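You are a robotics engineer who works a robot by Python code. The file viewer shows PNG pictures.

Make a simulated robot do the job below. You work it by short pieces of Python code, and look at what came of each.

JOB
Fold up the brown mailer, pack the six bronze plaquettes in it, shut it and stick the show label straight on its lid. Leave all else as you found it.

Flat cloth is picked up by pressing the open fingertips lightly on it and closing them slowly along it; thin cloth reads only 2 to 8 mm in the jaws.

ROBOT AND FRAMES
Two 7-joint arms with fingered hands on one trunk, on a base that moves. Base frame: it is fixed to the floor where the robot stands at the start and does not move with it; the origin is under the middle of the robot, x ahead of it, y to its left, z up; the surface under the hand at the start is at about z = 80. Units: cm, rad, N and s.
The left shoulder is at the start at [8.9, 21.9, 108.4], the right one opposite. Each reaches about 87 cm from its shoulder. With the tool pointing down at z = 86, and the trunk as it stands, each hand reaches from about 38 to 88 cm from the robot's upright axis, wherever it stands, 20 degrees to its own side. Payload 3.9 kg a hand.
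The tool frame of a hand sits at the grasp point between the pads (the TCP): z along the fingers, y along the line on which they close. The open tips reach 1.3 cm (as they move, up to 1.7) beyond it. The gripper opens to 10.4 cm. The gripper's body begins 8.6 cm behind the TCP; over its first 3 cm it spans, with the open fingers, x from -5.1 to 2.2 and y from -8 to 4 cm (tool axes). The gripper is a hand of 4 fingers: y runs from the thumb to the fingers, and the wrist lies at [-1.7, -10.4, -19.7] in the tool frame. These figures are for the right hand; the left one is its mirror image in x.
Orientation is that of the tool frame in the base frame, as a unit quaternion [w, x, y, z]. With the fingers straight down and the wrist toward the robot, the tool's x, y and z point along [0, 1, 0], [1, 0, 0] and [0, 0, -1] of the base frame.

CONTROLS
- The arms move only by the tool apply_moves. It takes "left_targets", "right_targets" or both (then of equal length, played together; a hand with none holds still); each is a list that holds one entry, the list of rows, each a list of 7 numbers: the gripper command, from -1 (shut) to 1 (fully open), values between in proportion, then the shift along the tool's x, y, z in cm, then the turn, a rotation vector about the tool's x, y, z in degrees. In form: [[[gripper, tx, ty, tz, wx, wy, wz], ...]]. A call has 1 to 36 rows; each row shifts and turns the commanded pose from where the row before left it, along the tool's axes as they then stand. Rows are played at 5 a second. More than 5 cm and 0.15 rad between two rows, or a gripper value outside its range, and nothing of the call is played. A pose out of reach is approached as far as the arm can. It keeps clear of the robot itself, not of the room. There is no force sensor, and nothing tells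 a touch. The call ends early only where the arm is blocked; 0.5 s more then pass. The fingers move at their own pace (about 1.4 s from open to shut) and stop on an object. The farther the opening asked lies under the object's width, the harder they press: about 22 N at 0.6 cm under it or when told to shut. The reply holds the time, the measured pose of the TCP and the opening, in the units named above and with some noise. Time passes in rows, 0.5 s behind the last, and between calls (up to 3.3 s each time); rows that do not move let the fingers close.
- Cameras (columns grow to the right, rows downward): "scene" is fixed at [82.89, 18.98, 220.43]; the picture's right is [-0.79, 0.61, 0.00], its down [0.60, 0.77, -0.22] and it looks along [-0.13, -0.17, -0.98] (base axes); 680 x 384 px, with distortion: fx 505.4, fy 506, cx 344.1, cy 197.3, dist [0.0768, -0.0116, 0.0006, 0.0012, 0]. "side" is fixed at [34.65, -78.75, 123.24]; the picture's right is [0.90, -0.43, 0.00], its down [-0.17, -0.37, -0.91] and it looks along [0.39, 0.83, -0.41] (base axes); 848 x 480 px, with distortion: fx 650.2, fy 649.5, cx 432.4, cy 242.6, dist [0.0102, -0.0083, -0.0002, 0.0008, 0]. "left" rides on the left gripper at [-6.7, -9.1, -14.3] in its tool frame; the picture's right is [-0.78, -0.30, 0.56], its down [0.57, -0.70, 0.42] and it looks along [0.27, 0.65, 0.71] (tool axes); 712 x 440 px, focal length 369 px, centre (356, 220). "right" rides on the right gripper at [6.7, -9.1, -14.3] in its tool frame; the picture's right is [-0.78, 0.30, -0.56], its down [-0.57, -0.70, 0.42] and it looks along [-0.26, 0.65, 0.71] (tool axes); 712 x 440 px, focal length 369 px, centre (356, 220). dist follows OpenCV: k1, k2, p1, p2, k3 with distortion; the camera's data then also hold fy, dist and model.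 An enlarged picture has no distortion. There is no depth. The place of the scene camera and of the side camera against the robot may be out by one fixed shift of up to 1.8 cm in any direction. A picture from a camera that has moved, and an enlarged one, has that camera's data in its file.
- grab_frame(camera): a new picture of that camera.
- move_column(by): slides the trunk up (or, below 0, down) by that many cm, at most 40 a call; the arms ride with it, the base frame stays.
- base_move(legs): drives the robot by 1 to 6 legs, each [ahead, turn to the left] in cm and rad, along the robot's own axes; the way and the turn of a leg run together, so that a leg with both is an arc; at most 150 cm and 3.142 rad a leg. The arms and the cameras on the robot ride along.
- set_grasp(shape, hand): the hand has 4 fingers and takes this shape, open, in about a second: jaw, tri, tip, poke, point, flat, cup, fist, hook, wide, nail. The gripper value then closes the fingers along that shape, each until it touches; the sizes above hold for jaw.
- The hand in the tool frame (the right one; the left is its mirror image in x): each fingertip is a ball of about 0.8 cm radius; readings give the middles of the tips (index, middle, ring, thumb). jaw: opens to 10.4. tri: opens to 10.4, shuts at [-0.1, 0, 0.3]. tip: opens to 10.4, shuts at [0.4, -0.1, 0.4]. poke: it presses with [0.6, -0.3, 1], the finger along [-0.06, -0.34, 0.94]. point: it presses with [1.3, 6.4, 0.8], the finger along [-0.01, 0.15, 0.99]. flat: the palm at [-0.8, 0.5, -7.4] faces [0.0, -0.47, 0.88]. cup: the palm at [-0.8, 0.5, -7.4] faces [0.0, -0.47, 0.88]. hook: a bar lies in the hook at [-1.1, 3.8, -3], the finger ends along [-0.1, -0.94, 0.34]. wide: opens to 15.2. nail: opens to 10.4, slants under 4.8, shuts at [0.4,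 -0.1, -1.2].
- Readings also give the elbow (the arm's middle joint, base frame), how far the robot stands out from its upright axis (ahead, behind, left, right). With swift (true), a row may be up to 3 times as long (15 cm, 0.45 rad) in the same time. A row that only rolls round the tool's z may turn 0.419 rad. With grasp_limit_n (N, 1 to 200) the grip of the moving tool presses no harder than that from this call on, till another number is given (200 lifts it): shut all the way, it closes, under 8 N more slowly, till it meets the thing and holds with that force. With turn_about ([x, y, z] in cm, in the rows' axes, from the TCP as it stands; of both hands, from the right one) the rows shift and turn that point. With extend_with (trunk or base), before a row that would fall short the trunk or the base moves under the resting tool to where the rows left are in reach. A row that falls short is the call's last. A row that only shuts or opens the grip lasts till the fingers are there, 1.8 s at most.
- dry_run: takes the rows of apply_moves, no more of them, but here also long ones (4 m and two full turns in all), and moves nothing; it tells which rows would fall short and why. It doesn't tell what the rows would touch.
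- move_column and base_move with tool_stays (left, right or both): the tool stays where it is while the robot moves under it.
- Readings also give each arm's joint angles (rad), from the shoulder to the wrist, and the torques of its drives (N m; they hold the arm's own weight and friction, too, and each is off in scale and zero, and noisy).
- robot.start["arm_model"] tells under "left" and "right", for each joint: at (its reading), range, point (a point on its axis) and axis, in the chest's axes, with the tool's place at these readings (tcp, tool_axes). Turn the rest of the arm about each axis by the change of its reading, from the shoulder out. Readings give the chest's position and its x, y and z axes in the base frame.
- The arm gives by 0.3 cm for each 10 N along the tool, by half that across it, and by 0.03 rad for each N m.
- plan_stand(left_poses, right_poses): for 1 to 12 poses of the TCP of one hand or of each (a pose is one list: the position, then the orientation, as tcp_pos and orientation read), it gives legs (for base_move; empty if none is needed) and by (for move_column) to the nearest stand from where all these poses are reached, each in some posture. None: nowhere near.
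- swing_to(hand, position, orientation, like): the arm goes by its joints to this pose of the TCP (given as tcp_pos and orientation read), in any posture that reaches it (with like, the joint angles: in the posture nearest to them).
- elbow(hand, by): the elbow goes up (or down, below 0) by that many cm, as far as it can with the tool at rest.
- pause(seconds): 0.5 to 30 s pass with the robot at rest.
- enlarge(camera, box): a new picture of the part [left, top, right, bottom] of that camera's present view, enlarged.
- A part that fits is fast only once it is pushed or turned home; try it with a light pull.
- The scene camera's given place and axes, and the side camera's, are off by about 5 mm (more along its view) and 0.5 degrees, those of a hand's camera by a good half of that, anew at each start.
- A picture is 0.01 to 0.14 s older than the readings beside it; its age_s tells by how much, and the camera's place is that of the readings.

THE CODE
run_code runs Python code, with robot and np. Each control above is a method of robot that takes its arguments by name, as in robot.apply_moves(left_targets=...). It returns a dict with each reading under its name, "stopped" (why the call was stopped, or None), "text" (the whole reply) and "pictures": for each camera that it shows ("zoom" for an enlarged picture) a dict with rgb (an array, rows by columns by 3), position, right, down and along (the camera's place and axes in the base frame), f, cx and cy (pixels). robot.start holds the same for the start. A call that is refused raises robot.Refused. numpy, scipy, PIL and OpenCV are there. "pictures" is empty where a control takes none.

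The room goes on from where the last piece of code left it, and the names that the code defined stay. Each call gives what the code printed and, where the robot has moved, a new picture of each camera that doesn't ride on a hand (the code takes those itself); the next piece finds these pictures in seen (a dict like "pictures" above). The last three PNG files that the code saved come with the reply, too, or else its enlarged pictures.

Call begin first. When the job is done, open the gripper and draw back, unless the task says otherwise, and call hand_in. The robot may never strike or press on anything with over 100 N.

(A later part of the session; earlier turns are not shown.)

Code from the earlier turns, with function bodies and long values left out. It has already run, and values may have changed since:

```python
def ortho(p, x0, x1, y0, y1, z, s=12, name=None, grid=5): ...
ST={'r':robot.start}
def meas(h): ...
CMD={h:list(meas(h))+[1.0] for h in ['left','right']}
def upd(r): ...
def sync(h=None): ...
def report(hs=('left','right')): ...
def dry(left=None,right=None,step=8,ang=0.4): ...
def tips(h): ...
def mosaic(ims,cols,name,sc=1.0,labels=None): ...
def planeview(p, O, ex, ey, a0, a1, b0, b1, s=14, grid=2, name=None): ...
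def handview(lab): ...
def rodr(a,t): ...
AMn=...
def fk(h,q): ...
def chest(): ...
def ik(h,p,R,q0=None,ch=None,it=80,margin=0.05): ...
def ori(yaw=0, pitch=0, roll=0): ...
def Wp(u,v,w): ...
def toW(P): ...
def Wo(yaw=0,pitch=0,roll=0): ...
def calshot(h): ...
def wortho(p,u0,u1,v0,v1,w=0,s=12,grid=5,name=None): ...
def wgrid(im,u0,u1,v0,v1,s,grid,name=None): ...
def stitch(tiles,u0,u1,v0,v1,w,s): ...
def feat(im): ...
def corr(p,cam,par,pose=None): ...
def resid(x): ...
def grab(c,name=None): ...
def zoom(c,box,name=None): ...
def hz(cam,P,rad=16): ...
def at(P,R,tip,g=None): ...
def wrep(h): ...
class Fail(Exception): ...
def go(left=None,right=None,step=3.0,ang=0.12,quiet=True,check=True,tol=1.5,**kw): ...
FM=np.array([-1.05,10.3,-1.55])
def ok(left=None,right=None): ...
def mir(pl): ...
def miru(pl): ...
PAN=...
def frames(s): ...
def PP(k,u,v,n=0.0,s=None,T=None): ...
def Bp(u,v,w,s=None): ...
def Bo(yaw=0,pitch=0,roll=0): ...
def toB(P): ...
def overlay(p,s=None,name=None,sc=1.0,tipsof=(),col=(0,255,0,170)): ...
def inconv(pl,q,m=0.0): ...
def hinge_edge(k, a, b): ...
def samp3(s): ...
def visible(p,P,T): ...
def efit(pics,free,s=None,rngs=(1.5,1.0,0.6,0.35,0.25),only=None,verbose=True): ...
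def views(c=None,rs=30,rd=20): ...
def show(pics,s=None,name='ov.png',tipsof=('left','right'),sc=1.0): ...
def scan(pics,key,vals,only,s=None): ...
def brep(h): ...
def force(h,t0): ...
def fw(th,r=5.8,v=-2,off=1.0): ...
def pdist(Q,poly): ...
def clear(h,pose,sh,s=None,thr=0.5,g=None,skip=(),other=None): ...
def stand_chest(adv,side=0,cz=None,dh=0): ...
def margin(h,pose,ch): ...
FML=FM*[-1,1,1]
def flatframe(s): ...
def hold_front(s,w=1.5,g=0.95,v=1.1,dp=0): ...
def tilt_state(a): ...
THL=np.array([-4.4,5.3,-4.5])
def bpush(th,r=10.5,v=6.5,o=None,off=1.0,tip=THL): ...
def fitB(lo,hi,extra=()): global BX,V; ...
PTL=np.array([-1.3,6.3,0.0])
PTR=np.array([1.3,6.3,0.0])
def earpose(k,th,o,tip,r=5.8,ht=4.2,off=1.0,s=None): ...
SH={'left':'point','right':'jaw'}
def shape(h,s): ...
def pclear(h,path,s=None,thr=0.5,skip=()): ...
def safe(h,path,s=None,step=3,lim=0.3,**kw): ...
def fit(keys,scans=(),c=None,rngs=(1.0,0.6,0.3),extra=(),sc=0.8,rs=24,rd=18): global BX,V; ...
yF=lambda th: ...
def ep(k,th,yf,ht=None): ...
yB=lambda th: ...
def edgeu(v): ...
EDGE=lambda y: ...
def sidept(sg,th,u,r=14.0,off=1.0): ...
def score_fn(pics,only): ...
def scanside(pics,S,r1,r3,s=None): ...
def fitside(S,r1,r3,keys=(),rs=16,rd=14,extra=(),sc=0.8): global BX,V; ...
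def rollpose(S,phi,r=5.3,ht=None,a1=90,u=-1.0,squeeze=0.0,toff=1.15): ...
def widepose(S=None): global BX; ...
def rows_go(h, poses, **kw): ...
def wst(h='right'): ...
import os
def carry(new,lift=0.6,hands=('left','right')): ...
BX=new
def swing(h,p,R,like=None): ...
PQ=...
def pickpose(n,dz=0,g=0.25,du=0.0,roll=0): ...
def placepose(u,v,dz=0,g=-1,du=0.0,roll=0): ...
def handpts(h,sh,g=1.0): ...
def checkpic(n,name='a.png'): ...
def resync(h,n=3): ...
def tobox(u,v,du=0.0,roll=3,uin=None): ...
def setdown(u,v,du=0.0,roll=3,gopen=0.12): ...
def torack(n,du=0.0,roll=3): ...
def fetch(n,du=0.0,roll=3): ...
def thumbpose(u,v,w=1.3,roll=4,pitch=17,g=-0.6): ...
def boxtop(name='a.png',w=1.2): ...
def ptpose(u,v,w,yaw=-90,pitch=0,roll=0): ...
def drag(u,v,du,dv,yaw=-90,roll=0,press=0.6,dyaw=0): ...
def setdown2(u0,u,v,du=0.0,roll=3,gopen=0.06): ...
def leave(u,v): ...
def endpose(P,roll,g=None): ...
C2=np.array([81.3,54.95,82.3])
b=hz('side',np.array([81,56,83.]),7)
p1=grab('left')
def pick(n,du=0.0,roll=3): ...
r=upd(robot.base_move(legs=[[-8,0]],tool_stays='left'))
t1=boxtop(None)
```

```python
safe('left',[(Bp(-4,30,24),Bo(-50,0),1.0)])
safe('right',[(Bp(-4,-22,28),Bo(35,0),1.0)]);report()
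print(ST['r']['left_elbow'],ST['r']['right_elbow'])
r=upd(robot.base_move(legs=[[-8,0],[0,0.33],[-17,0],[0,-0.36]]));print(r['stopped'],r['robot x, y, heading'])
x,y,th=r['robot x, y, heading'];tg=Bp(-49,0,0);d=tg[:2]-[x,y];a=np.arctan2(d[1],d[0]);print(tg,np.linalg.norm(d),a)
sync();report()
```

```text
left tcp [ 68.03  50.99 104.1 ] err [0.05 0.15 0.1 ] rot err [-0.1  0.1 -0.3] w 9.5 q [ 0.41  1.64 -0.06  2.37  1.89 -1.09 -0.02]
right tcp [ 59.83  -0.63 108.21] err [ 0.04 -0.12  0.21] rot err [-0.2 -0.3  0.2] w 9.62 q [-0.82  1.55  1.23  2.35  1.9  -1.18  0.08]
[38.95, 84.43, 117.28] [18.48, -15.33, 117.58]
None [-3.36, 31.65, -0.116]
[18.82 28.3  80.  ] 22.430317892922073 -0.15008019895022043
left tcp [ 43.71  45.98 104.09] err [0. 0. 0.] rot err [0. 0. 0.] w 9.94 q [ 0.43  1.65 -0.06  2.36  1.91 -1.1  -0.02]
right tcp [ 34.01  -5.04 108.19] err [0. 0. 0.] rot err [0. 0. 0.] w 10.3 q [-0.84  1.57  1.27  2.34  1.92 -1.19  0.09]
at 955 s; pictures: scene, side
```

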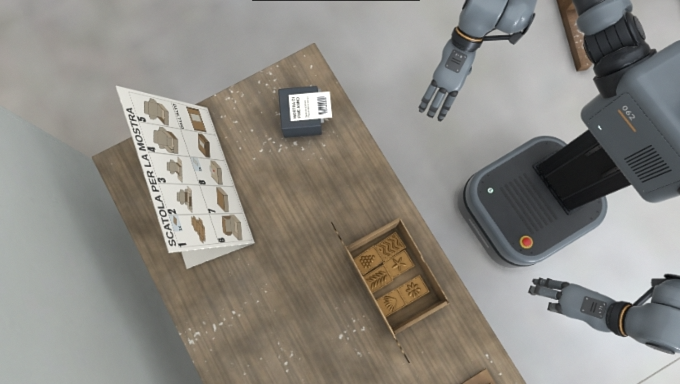

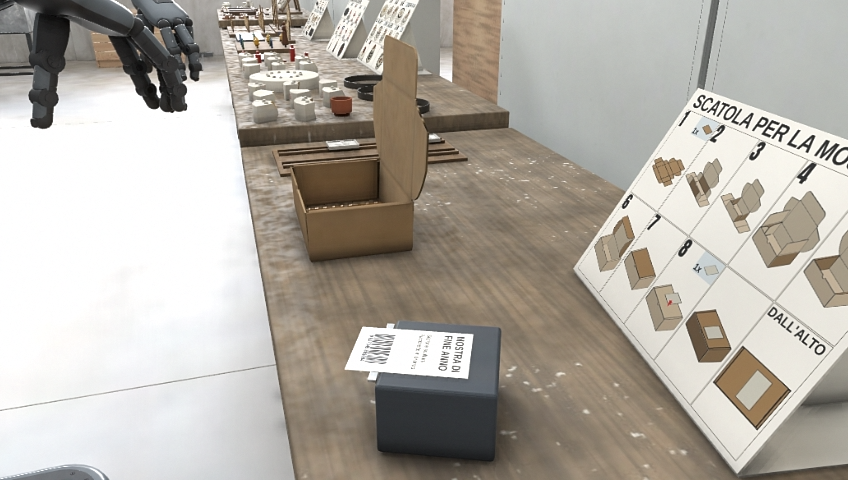

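```python
swing('right',np.array([42.,-2,110]),ori(20,0),[0.9,1.1,-0.5,2.0,1.3,-1.6,0.5])
r=upd(robot.base_move(legs=[[0,-0.036],[22,0]]));print(r['stopped'],r['robot x, y, heading']);sync();print(toB(chest()[0]))
shape('left','point');shape('right','point')
fit(['u','v','yaw','F','B','Lid','T','DL','DR'],c=Bp(4,0,12),rs=26,rd=22)
def support(h,gap=0.0,v=None,s_=11.6):
    sg=1 if h=='left' else -1
    return at(PP('Lid',15.9+s_,sg*1.5 if v is None else v,1.0+gap),Bo(-sg*35,58),PTL if h=='left' else PTR)
def dustpose(k,th,r=5.7,s_=9.6,s=None):
    sg=1 if k=='DL' else -1;st=dict(s or BX);st[k]=th
    return at(PP(k,15.9+s_,sg*(11.3+r),-1.0,st),Bo(-sg*(95-max(th,0)*0.12),38),PTL if sg>0 else PTR),st
def tuckpose(h,th,r=5.6,v=None,s=None):
    sg=1 if h=='left' else -1;st=dict(s or BX);st['T']=th
    return at(PP('T',31.6+r,sg*2.0 if v is None else v,-1.0,st),Bo(-sg*(100-max(th,0)*0.15),35-max(th,0)*0.1),PTL if sg>0 else PTR),st
sp=support('left');print(clear('left',sp,'point'),ok(left=[support('left',6),sp]))
for th in (-15,0,30,60,97):
    ps,st=dustpose('DR',th);print('DR',th,clear('right',ps,'point',st,other=('left',(sp[0],sp[1],1),'point')))
for th in (-15,0,30,60,100):
    ps,st=tuckpose('right',th);print('T',th,clear('right',ps,'point',st,other=('left',(sp[0],sp[1],1),'point')),clear('left',sp,'point',st))
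```

```text
right tcp [ 42.04  -2.02 109.93] err [ 0.04 -0.02 -0.07] rot err [ 0.1 -0.1 -0. ] w 10.3 q [ 0.33  1.47  0.2   2.24  1.62 -1.41  0.34]
None [18.45, 28.62, -0.149]
[-49.52   0.1   33.5 ]
{'u': 1.03, 'v': 5.96, 'yaw': 11.7, 'F': 88.8, 'B': 86.3, 'Lid': 1.6, 'T': -1.2, 'DL': 1.8, 'DR': -0.7} n [243, 227] med 0.03
{'idxTip-Lid': 0.0} n=10 left hand would fall short: row 8, 9, 10 (row 8: joint 1, 2 at its end (1 is at the shoulder); short by 1.8 cm and 0.105 rad; another posture of the arm reaches the last 
DR -15 {'idx-DR': -0.3, 'idxTip-DR': 0.0}
DR 0 {'idxTip-DR': 0.0, 'idx-DR': 0.0}
DR 30 {'idxTip-DR': 0.0, 'idx-DR': 0.4}
DR 60 {'idxTip-DR': 0.0}
DR 97 {'idxTip-DR': 0.0}
T -15 {'idx-T': -0.2, 'thTip-T': -0.0, 'idxTip-T': 0.0, 'th-T': 0.1} {'idxTip-Lid': 0.0}
T 0 {'idxTip-T': 0.0, 'thTip-T': 0.1, 'th-T': 0.1, 'idx-T': 0.1} {'idxTip-Lid': 0.0}
T 30 {'th-T': -0.3, 'thTip-T': 0.0, 'idxTip-T': 0.0, 'idx-T': 0.4} {'idxTip-Lid': 0.0}
T 60 {'th-T': -0.1, 'idxTip-T': 0.0, 'thTip-T': 0.4} {'idxTip-Lid': 0.0}
T 100 {'mid-T': -0.3, 'ring-T': -0.2, 'idxTip-T': 0.0} {'idxTip-Lid': 0.0, 'mid-T': 0.4}
at 964 s; pictures: scene, side, ov.png
```

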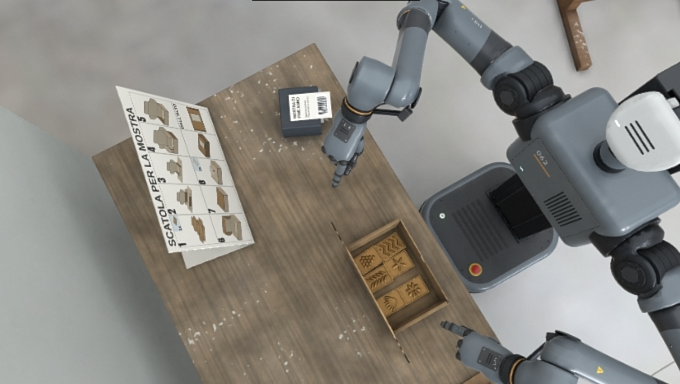

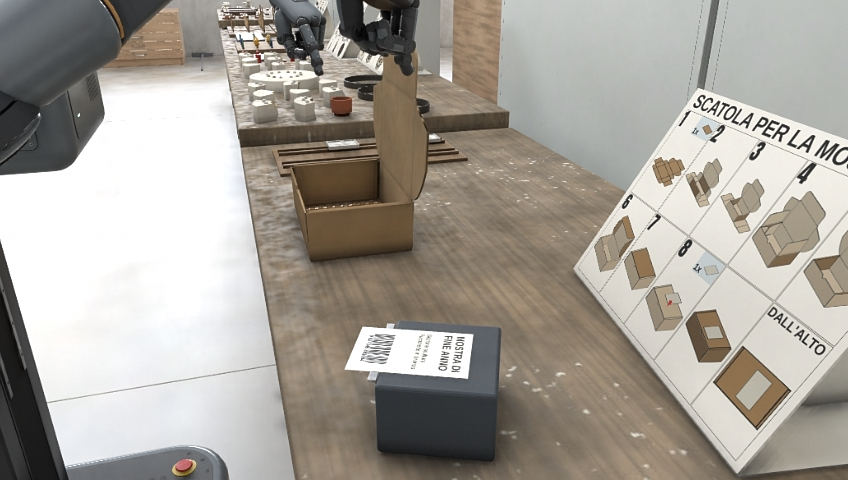

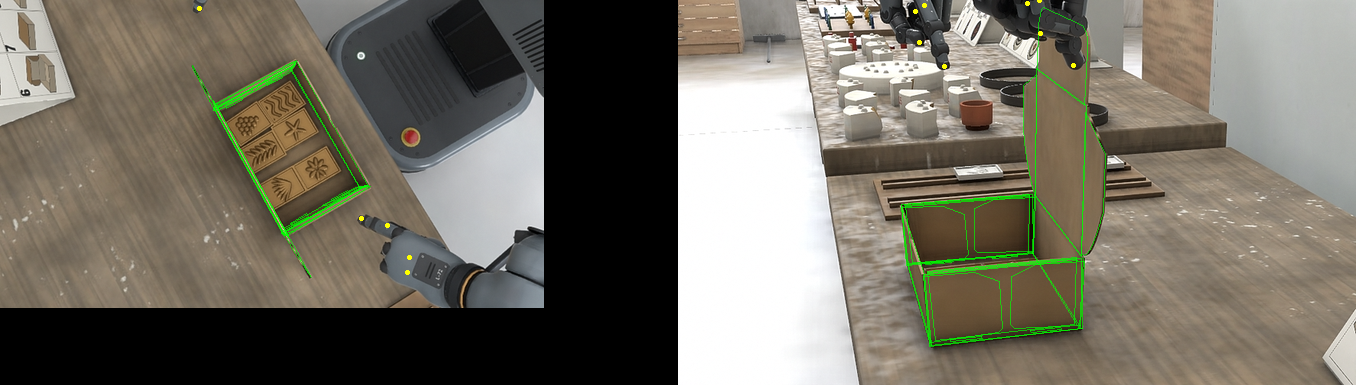

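```python
import inspect
print(BX)
print(PTL,PTR,FM,FML,THL)
a=grab('scene');b=grab('side')
```

```text
{'F': 88.795614295236, 'B': 86.28788359914518, 'FL': 93.80447904922008, 'FR': 90.78207534591324, 'BL': 87.52889035967084, 'BR': 91.40596513668625, 'Lid': 1.6321624599849553, 'DL': 1.752054045904548, 'DR': -0.7306950652434643, 'T': -1.2464588436820694, 'L1': 90.5, 'L2': 90, 'L3': 89.5, 'R1': 90.5, 'R2': 88, 'R3': 91.5, 'u': 1.0269925177254424, 'v': 5.956514097711694, 'w': 0, 'yaw': 11.717921441897731, 'pitch': 0, 'roll': 0}
[-1.3  6.3  0. ] [1.3 6.3 0. ] [-1.05 10.3  -1.55] [ 1.05 10.3  -1.55] [-4.4  5.3 -4.5]
at 964 s; pictures: none, as the robot has not moved
```

```python
print(type(a), a.keys() if hasattr(a,'keys') else '')
from PIL import Image
ims=[grab(c)['rgb'] for c in ['scene','side','left','right']]
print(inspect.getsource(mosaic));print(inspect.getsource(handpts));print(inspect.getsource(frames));print(PAN)
mosaic(ims,2,'m.png',1.0)
brep('left');brep('right')
print(ST['r']['left_joint angles'],ST['r']['right_joint angles'])
print(AMn['left']['rng'])
```

```text
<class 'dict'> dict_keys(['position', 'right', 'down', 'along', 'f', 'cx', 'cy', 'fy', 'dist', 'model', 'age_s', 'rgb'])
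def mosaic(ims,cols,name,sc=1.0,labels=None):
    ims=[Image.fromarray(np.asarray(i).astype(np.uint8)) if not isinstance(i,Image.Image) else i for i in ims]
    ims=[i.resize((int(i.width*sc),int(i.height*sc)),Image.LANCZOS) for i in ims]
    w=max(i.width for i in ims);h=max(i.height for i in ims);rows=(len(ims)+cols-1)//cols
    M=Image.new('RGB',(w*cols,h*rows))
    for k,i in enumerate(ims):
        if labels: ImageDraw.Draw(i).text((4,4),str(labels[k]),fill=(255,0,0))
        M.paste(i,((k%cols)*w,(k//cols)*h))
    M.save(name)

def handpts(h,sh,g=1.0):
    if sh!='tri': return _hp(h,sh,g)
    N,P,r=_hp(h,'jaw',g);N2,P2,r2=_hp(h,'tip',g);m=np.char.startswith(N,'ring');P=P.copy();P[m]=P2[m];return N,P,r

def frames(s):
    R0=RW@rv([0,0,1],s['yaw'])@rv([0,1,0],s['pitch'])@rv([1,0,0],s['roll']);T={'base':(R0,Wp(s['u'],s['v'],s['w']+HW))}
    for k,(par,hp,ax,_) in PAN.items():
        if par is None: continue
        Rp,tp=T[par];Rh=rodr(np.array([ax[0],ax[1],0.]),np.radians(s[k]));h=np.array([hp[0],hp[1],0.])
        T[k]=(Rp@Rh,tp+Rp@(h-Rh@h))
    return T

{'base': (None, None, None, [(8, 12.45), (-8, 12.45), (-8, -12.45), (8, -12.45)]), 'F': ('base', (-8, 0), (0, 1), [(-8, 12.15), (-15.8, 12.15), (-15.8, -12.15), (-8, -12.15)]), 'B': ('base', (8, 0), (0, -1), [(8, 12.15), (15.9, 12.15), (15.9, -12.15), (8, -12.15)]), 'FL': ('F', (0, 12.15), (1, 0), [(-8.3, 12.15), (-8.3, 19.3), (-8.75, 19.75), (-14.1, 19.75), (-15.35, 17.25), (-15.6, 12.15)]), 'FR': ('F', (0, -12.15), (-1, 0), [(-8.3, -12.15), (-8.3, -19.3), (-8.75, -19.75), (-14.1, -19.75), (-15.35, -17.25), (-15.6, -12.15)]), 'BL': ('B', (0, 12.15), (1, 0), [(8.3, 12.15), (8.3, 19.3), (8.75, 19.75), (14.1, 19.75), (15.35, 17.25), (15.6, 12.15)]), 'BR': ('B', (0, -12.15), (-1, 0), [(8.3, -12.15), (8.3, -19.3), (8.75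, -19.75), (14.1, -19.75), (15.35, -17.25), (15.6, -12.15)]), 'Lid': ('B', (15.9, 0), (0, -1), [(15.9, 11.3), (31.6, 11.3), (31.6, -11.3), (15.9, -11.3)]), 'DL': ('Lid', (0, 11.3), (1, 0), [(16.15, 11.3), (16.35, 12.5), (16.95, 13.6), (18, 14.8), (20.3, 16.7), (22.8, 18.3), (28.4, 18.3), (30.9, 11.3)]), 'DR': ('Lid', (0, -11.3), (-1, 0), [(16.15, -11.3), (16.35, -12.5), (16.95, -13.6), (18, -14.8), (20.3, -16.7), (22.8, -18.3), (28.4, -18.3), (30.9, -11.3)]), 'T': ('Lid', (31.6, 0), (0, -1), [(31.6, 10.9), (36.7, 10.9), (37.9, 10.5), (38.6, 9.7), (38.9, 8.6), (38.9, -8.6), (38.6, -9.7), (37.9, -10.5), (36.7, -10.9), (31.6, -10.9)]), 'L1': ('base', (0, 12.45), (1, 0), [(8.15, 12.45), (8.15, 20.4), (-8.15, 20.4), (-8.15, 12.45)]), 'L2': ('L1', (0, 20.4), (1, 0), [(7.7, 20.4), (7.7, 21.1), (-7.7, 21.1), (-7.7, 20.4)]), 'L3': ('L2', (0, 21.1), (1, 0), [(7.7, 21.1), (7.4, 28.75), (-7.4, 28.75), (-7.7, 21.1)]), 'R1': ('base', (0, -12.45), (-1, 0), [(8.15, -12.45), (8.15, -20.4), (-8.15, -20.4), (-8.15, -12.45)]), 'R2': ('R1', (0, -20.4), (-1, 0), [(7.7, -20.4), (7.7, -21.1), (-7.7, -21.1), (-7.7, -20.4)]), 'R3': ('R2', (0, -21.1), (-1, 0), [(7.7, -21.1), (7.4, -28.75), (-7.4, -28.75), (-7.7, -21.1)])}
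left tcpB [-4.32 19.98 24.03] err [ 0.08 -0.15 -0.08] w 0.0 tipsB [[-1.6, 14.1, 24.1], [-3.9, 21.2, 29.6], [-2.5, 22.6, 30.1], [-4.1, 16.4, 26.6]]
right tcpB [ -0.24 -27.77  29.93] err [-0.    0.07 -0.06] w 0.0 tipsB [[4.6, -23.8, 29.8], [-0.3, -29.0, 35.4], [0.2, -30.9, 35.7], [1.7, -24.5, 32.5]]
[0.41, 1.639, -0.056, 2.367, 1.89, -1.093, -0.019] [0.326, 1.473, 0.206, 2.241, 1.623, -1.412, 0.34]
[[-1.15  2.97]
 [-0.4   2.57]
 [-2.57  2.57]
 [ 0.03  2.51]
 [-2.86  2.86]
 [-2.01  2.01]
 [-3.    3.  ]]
at 964 s; pictures: m.png
```

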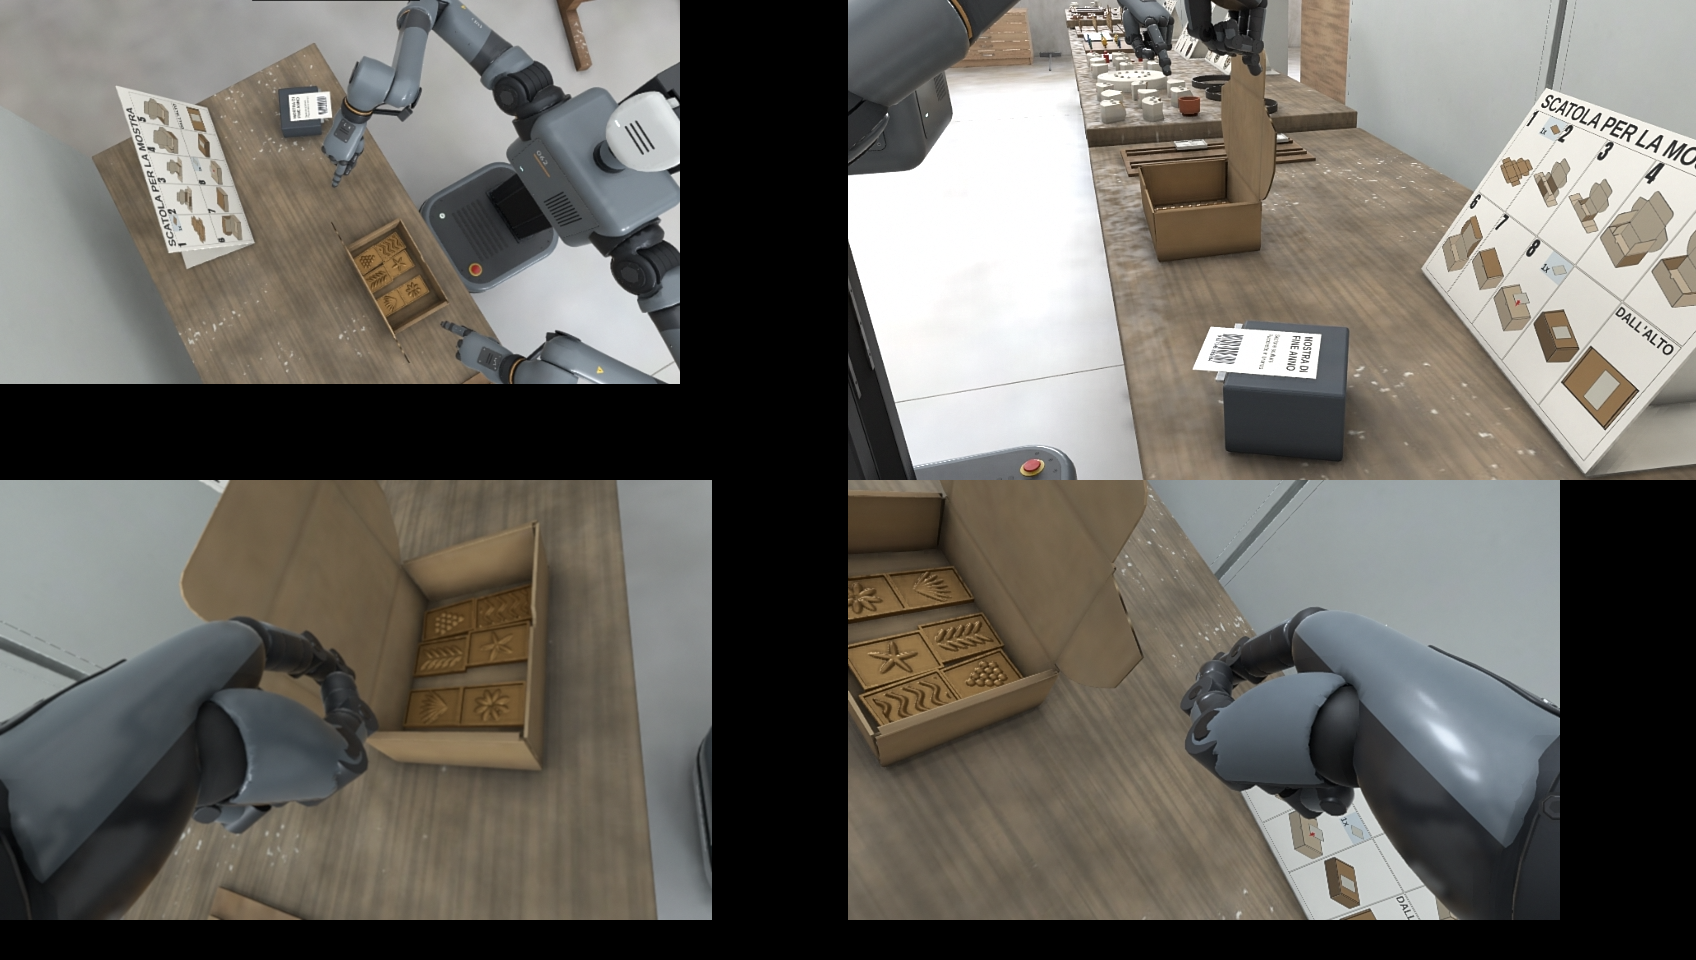

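```python
import time
t=time.time()
print(toB(chest()[0]))
def sup(h,yaw,pitch,roll=0,gap=0,v=None,s_=11.6):
    sg=1 if h=='left' else -1
    return at(PP('Lid',15.9+s_,sg*1.5 if v is None else v,1.0+gap),Bo(-sg*yaw,pitch,sg*roll),PTL if h=='left' else PTR)
for adv,cz in [(0,None),(0,120),(0,126),(-5,None),(-5,120),(-10,None),(-10,120)]:
    ch=stand_chest(adv,0,cz)
    print(adv,cz,'sup',[round(margin('left',sup('left',y,p),ch),2) for y,p in [(35,58),(35,40),(50,40),(20,40),(50,25)]],
      'dust',[round(margin('right',dustpose('DR',th)[0],ch),2) for th in (-10,50,100,124)],
      'tuck',[round(margin('right',tuckpose('right',th)[0],ch),2) for th in (-10,50,100)])
print(time.time()-t)
```

```text
[-49.39   0.11  33.58]
0 None sup [np.float64(0.42), np.float64(0.25), np.float64(0.27), np.float64(0.21), np.float64(0.25)] dust [np.float64(0.27), np.float64(0.47), np.float64(0.68), np.float64(0.64)] tuck [np.float64(0.4), np.float64(0.6), np.float64(0.58)]
0 120 sup [np.float64(0.58), np.float64(0.34), np.float64(0.37), np.float64(0.35), np.float64(0.31)] dust [np.float64(0.26), np.float64(0.48), np.float64(0.7), np.float64(0.73)] tuck [np.float64(0.43), np.float64(0.64), np.float64(0.6)]
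0 126 sup [np.float64(0.72), np.float64(0.49), np.float64(0.49), np.float64(0.51), np.float64(0.4)] dust [np.float64(0.06), np.float64(0.48), np.float64(0.71), np.float64(0.81)] tuck [np.float64(0.44), np.float64(0.68), np.float64(0.65)]
-5 None sup [np.float64(0.57), np.float64(0.37), np.float64(0.44), np.float64(0.35), np.float64(0.43)] dust [np.float64(-0.13), np.float64(0.42), np.float64(0.64), np.float64(0.74)] tuck [np.float64(0.28), np.float64(0.55), np.float64(0.71)]
-5 120 sup [np.float64(0.72), np.float64(0.49), np.float64(0.52), np.float64(0.49), np.float64(0.48)] dust [np.float64(-0.28), np.float64(0.42), np.float64(0.66), np.float64(0.76)] tuck [np.float64(0.18), np.float64(0.59), np.float64(0.77)]
-10 None sup [np.float64(0.73), np.float64(0.54), np.float64(0.62), np.float64(0.52), np.float64(0.63)] dust [np.float64(-0.58), np.float64(0.34), np.float64(0.59), np.float64(0.69)] tuck [np.float64(-0.43), np.float64(0.48), np.float64(0.66)]
-10 120 sup [np.float64(0.8), np.float64(0.65), np.float64(0.7), np.float64(0.64), np.float64(0.68)] dust [np.float64(-0.66), np.float64(0.29), np.float64(0.6), np.float64(0.7)] tuck [np.float64(-0.46), np.float64(0.51), np.float64(0.71)]
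2.6310417652130127
at 964 s; pictures: none, as the robot has not moved
```

```python
upd(robot.move_column(by=6,tool_stays='both'));sync();report()
print(toB(chest()[0]))
pl=[support('left',5),support('left',0.0)]
print(ok(left=pl),pclear('left',pl))
pl2=[(Bp(-3,12,25),Bo(-45,45),None),support('left',4),support('left',0.0)]
print(ok(left=pl2),pclear('left',pl2))
print(toB(support('left',0)[0]),toB(dustpose('DR',-15)[0][0]))
pr=[(Bp(8,-30,24),Bo(80,38),None),dustpose('DR',-20)[0]]
print(ok(right=pr),pclear('right',pr))
print(CMD['left'][2],CMD['right'][2],SH)
```

```text
left tcp [ 66.14  41.15 104.01] err [0. 0. 0.] rot err [0. 0. 0.] w 0.0 q [ 0.3   1.61 -0.15  2.41  1.72 -0.97 -0.03]
right tcp [ 62.57  -6.77 109.82] err [0. 0. 0.] rot err [0. 0. 0.] w 0.0 q [ 0.15  1.4   0.19  2.31  1.47 -1.32  0.33]
[-49.33   0.2   39.74]
OK {'idxTip-Lid': 0.0}
n=11 left hand would fall short: row 6, 9, 10, 11 (row 6: joint 4 at its end (1 is at the shoulder); short by 1.2 cm and 0.122 rad; another posture of the arm reaches the last {'idxTip-Lid': 0.0}
[ 5.94  4.48 14.34] [ 13.03 -21.38  13.68]
OK {}
1.0 1.0 {'left': 'point', 'right': 'point'}
at 965 s; pictures: scene, side
```

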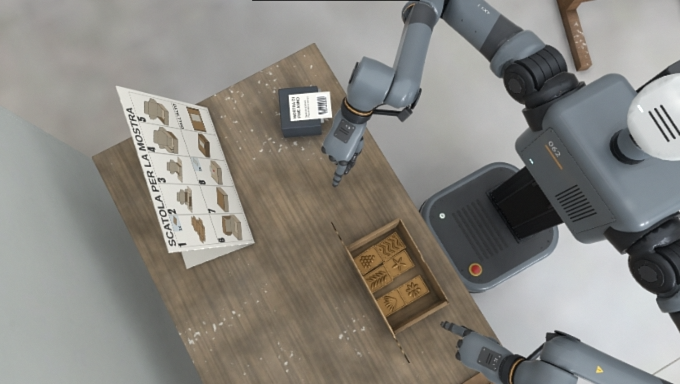

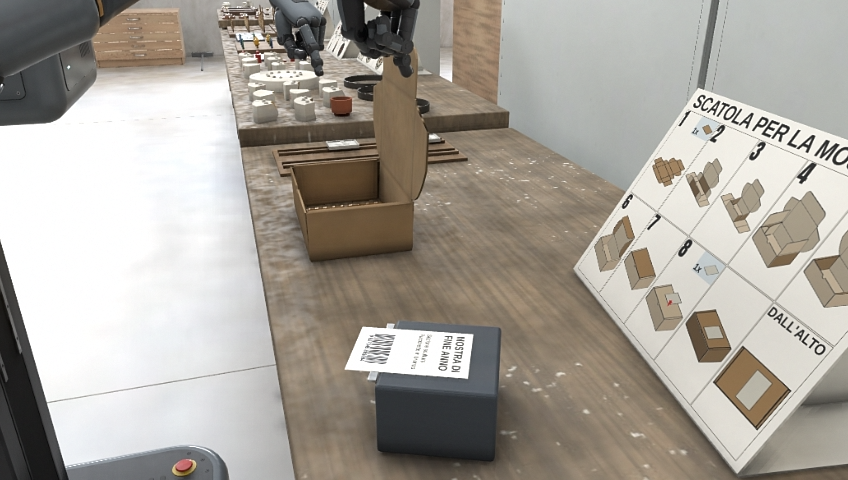

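```python
fit(['u','v','yaw','B','Lid','DL','DR','T'],c=Bp(6,0,14),rs=26,rd=22)
print({k:round(v,2) for k,v in BX.items()})
safe('left',[support('left',5),support('left',0.5)])
safe('right',[(Bp(8,-30,24),Bo(80,38),None),dustpose('DR',-15)[0]])
brep('left');brep('right')
mosaic([zoom('side',[250,0,570,280])['rgb'],zoom('scene',[270,150,500,384])['rgb'],grab('left')['rgb'],grab('right')['rgb']],2,'m.png',1.0)
```

```text
{'u': 1.02, 'v': 5.98, 'yaw': 11.7, 'B': 87.2, 'Lid': 0.3, 'DL': 1.5, 'DR': -2.1, 'T': -0.9} n [242, 228] med 0.028
{'F': 88.8, 'B': 87.21, 'FL': 93.8, 'FR': 90.78, 'BL': 87.53, 'BR': 91.41, 'Lid': 0.29, 'DL': 1.49, 'DR': -2.12, 'T': -0.85, 'L1': 90.5, 'L2': 90, 'L3': 89.5, 'R1': 90.5, 'R2': 88, 'R3': 91.5, 'u': 1.02, 'v': 5.98, 'w': 0, 'yaw': 11.69, 'pitch': 0, 'roll': 0}
Traceback (most recent call last):
  File "code118", line 4, in <module>
    safe('right',[(Bp(8,-30,24),Bo(80,38),None),dustpose('DR',-15)[0]])
    ~~~~^^^^^^^^^^^^^^^^^^^^^^^^^^^^^^^^^^^^^^^^^^^^^^^^^^^^^^^^^^^^^^^
  File "code43", line 12, in safe
    if c and min(c.values())<lim: raise Fail('clearance '+str(c))
                                  ^^^^^^^^^^^^^^^^^^^^^^^^^^^^^^^
Fail: clearance {'idxTip-DR': 0.2}
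at 968 s; pictures: scene, side, ov.png
```

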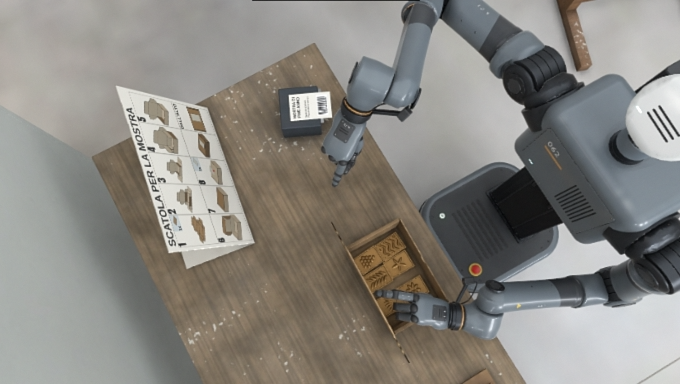

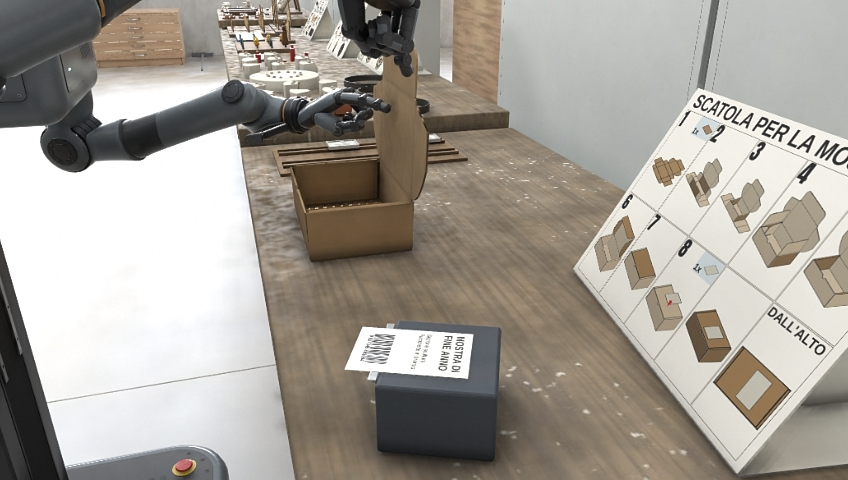

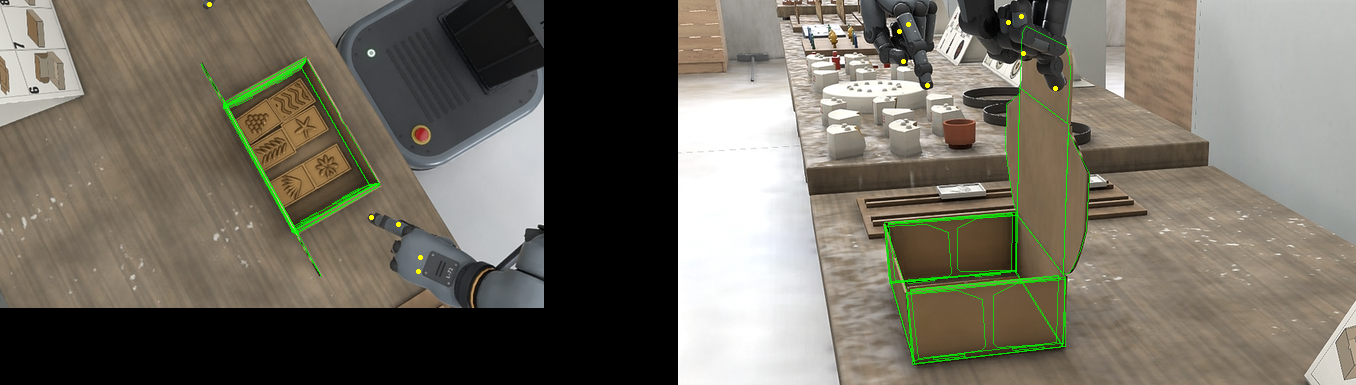

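```python
p,R,g=dustpose('DR',-15)[0]
Bv=frames(BX)['base'][0]
safe('right',[(Bp(9,-30,24),Bo(80,38),None),(p+Bv@[1,-4,1],R,None),(p,R,None)])
go(left=[support('left',0.1)])
arc=[dustpose('DR',th) for th in np.arange(-5,98,6)]
for ps,st in arc[::3]+arc[-1:]: print(round(st['DR']),clear('right',ps,'point',st,other=('left',CMD['left'],'point')),clear('left',CMD['left'],'point',st))
print(ok(right=[a[0] for a in arc]))
brep('left');brep('right')
mosaic([zoom('side',[250,0,570,280])['rgb'],zoom('scene',[270,150,500,384])['rgb'],grab('left')['rgb'],grab('right')['rgb']],2,'m.png',1.0)
```

```text
-5 {'idxTip-DR': 0.0, 'idx-DR': -0.0} {'idxTip-Lid': 0.1}
13 {'idxTip-DR': 0.0, 'idx-DR': 0.2} {'idxTip-Lid': 0.1}
31 {'idxTip-DR': 0.0, 'idx-DR': 0.4} {'idxTip-Lid': 0.1}
49 {'idxTip-DR': 0.0} {'idxTip-Lid': 0.1}
67 {'idxTip-DR': 0.0} {'idxTip-Lid': 0.1}
85 {'idxTip-DR': 0.0} {'idxTip-Lid': 0.1}
97 {'idxTip-DR': 0.0} {'idxTip-Lid': 0.1}
OK
left tcpB [ 5.7   4.56 14.47] err [-0.1   0.08  0.12] w 0.0 tipsB [[7.7, 1.6, 19.9], [2.2, 8.4, 16.8], [2.8, 10.3, 16.8], [4.1, 3.4, 18.4]]
right tcpB [ 12.98 -21.27  13.96] err [0.01 0.11 0.29] w 0.0 tipsB [[11.4, -16.5, 17.3], [14.3, -25.1, 17.9], [16.4, -25.6, 18.2], [11.2, -20.7, 17.9]]
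at 973 s; pictures: scene, side, m.png
```

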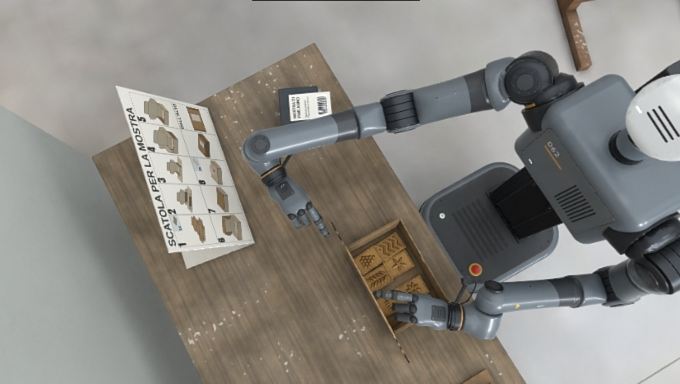

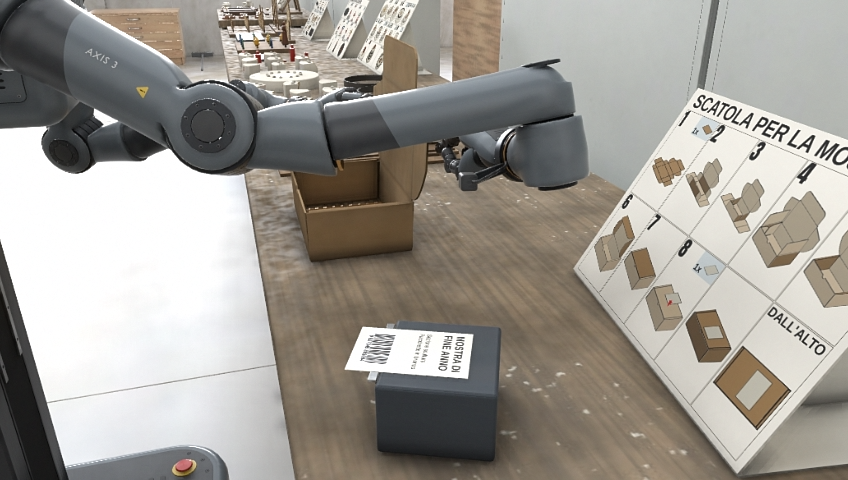

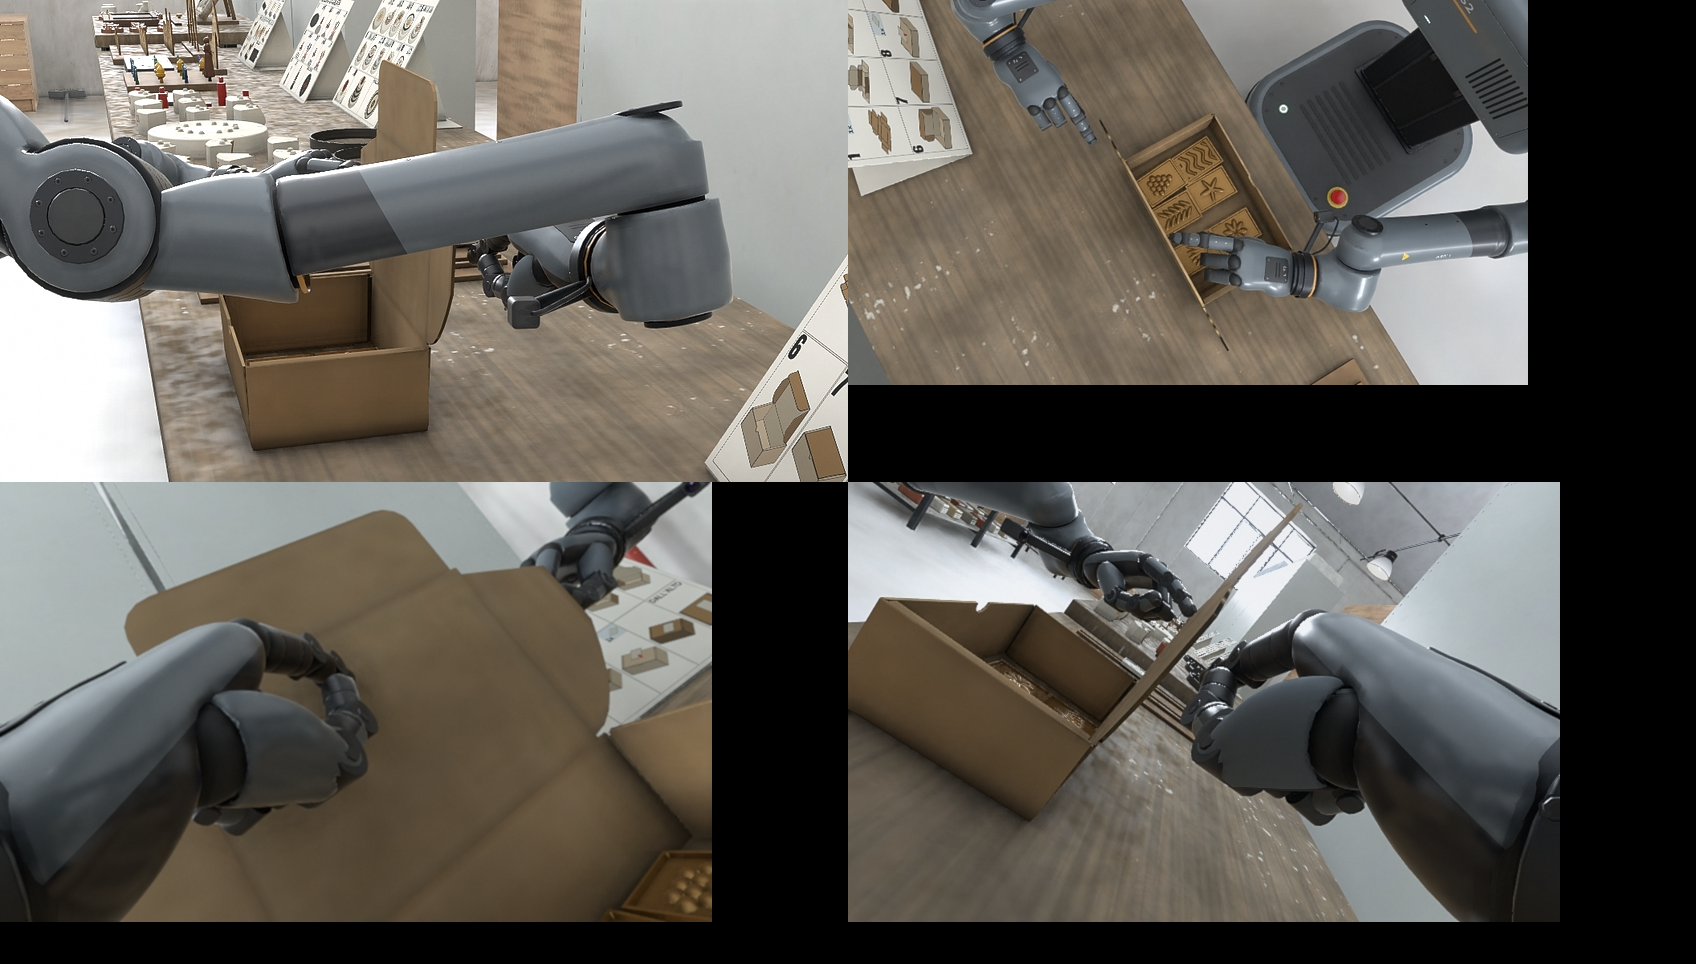

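```python
go(right=[a[0] for a in arc[:11]],step=1.0)
brep('right')
im1=zoom('scene',[270,150,500,384])['rgb'];im2=grab('left')['rgb']
BX['DR']=arc[10][1]['DR']
fit(['u','v','yaw','B','Lid','DR'],c=Bp(6,0,14),rs=26,rd=22)
mosaic([im1,im2],2,'m.png',1.0)
```

```text
right tcpB [  5.87 -20.41  14.12] err [-0.01 -0.02  0.17] w 9.64 tipsB [[4.7, -15.6, 17.9], [6.8, -24.4, 18.1], [8.8, -25.1, 18.3], [4.1, -19.6, 18.1]]
{'u': 1.02, 'v': 5.94, 'yaw': 11.7, 'B': 85.2, 'Lid': 4.0, 'DR': 53.7} n [184, 176] med 0.031
at 976 s; pictures: scene, side, ov.png, m.png
```

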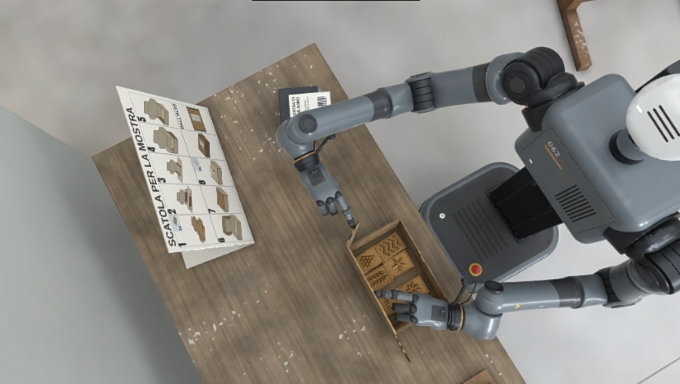

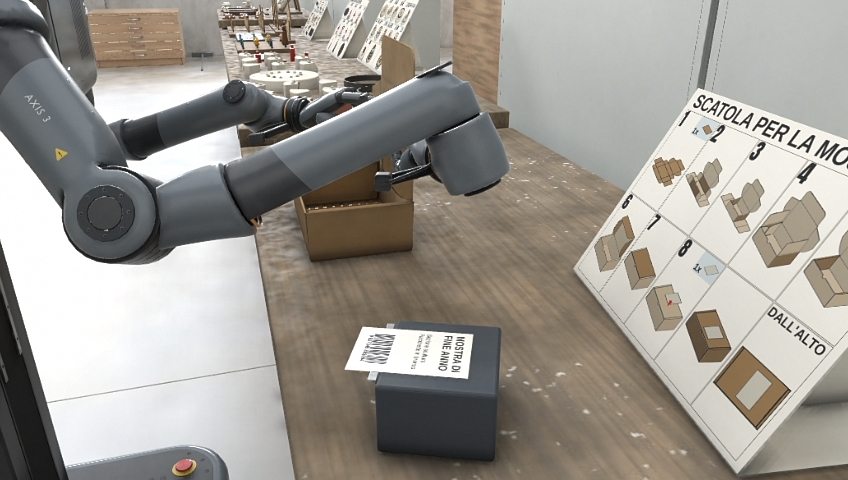

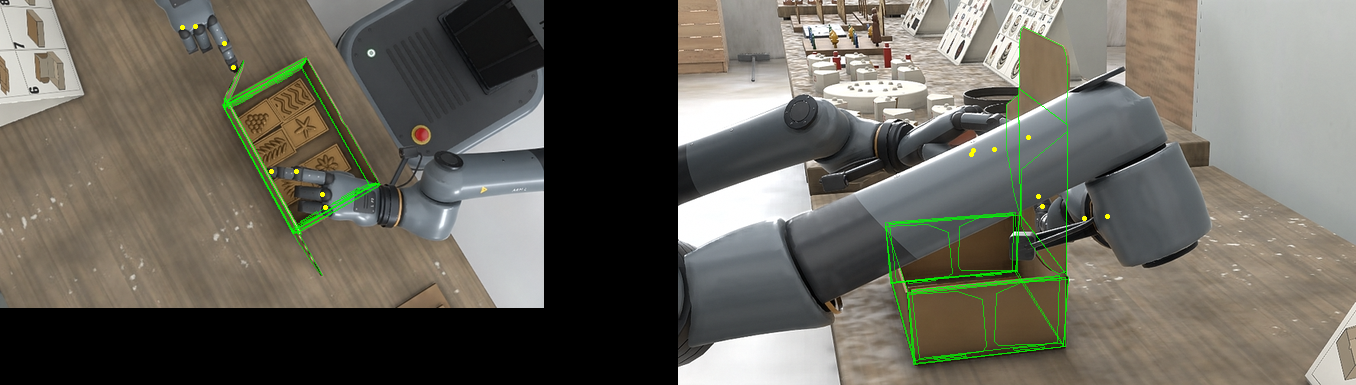

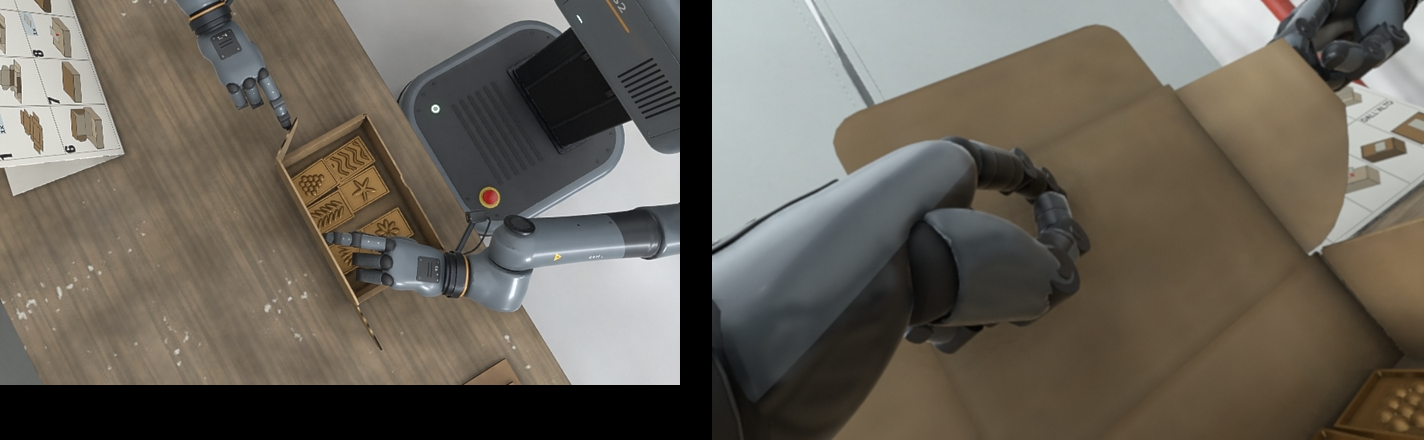

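```python
go(right=[a[0] for a in arc[11:]],step=1.0)
brep('right')
im1=zoom('scene',[270,150,500,384])['rgb'];im2=grab('left')['rgb']
BX['DR']=97
fit(['u','v','yaw','B','Lid','DR'],c=Bp(6,0,14),rs=26,rd=22)
mosaic([im1,im2],2,'m.png',1.0)
```

```text
right tcpB [  3.8  -16.9   14.24] err [ 0.05 -0.26  0.21] w 0.01 tipsB [[3.1, -11.8, 18.2], [4.4, -20.9, 18.2], [6.3, -21.8, 18.4], [2.1, -16.0, 18.2]]
{'u': 1.04, 'v': 5.79, 'yaw': 11.7, 'B': 85.0, 'Lid': 4.1, 'DR': 97.5} n [173, 179] med 0.029
at 978 s; pictures: scene, side, ov.png, m.png
```

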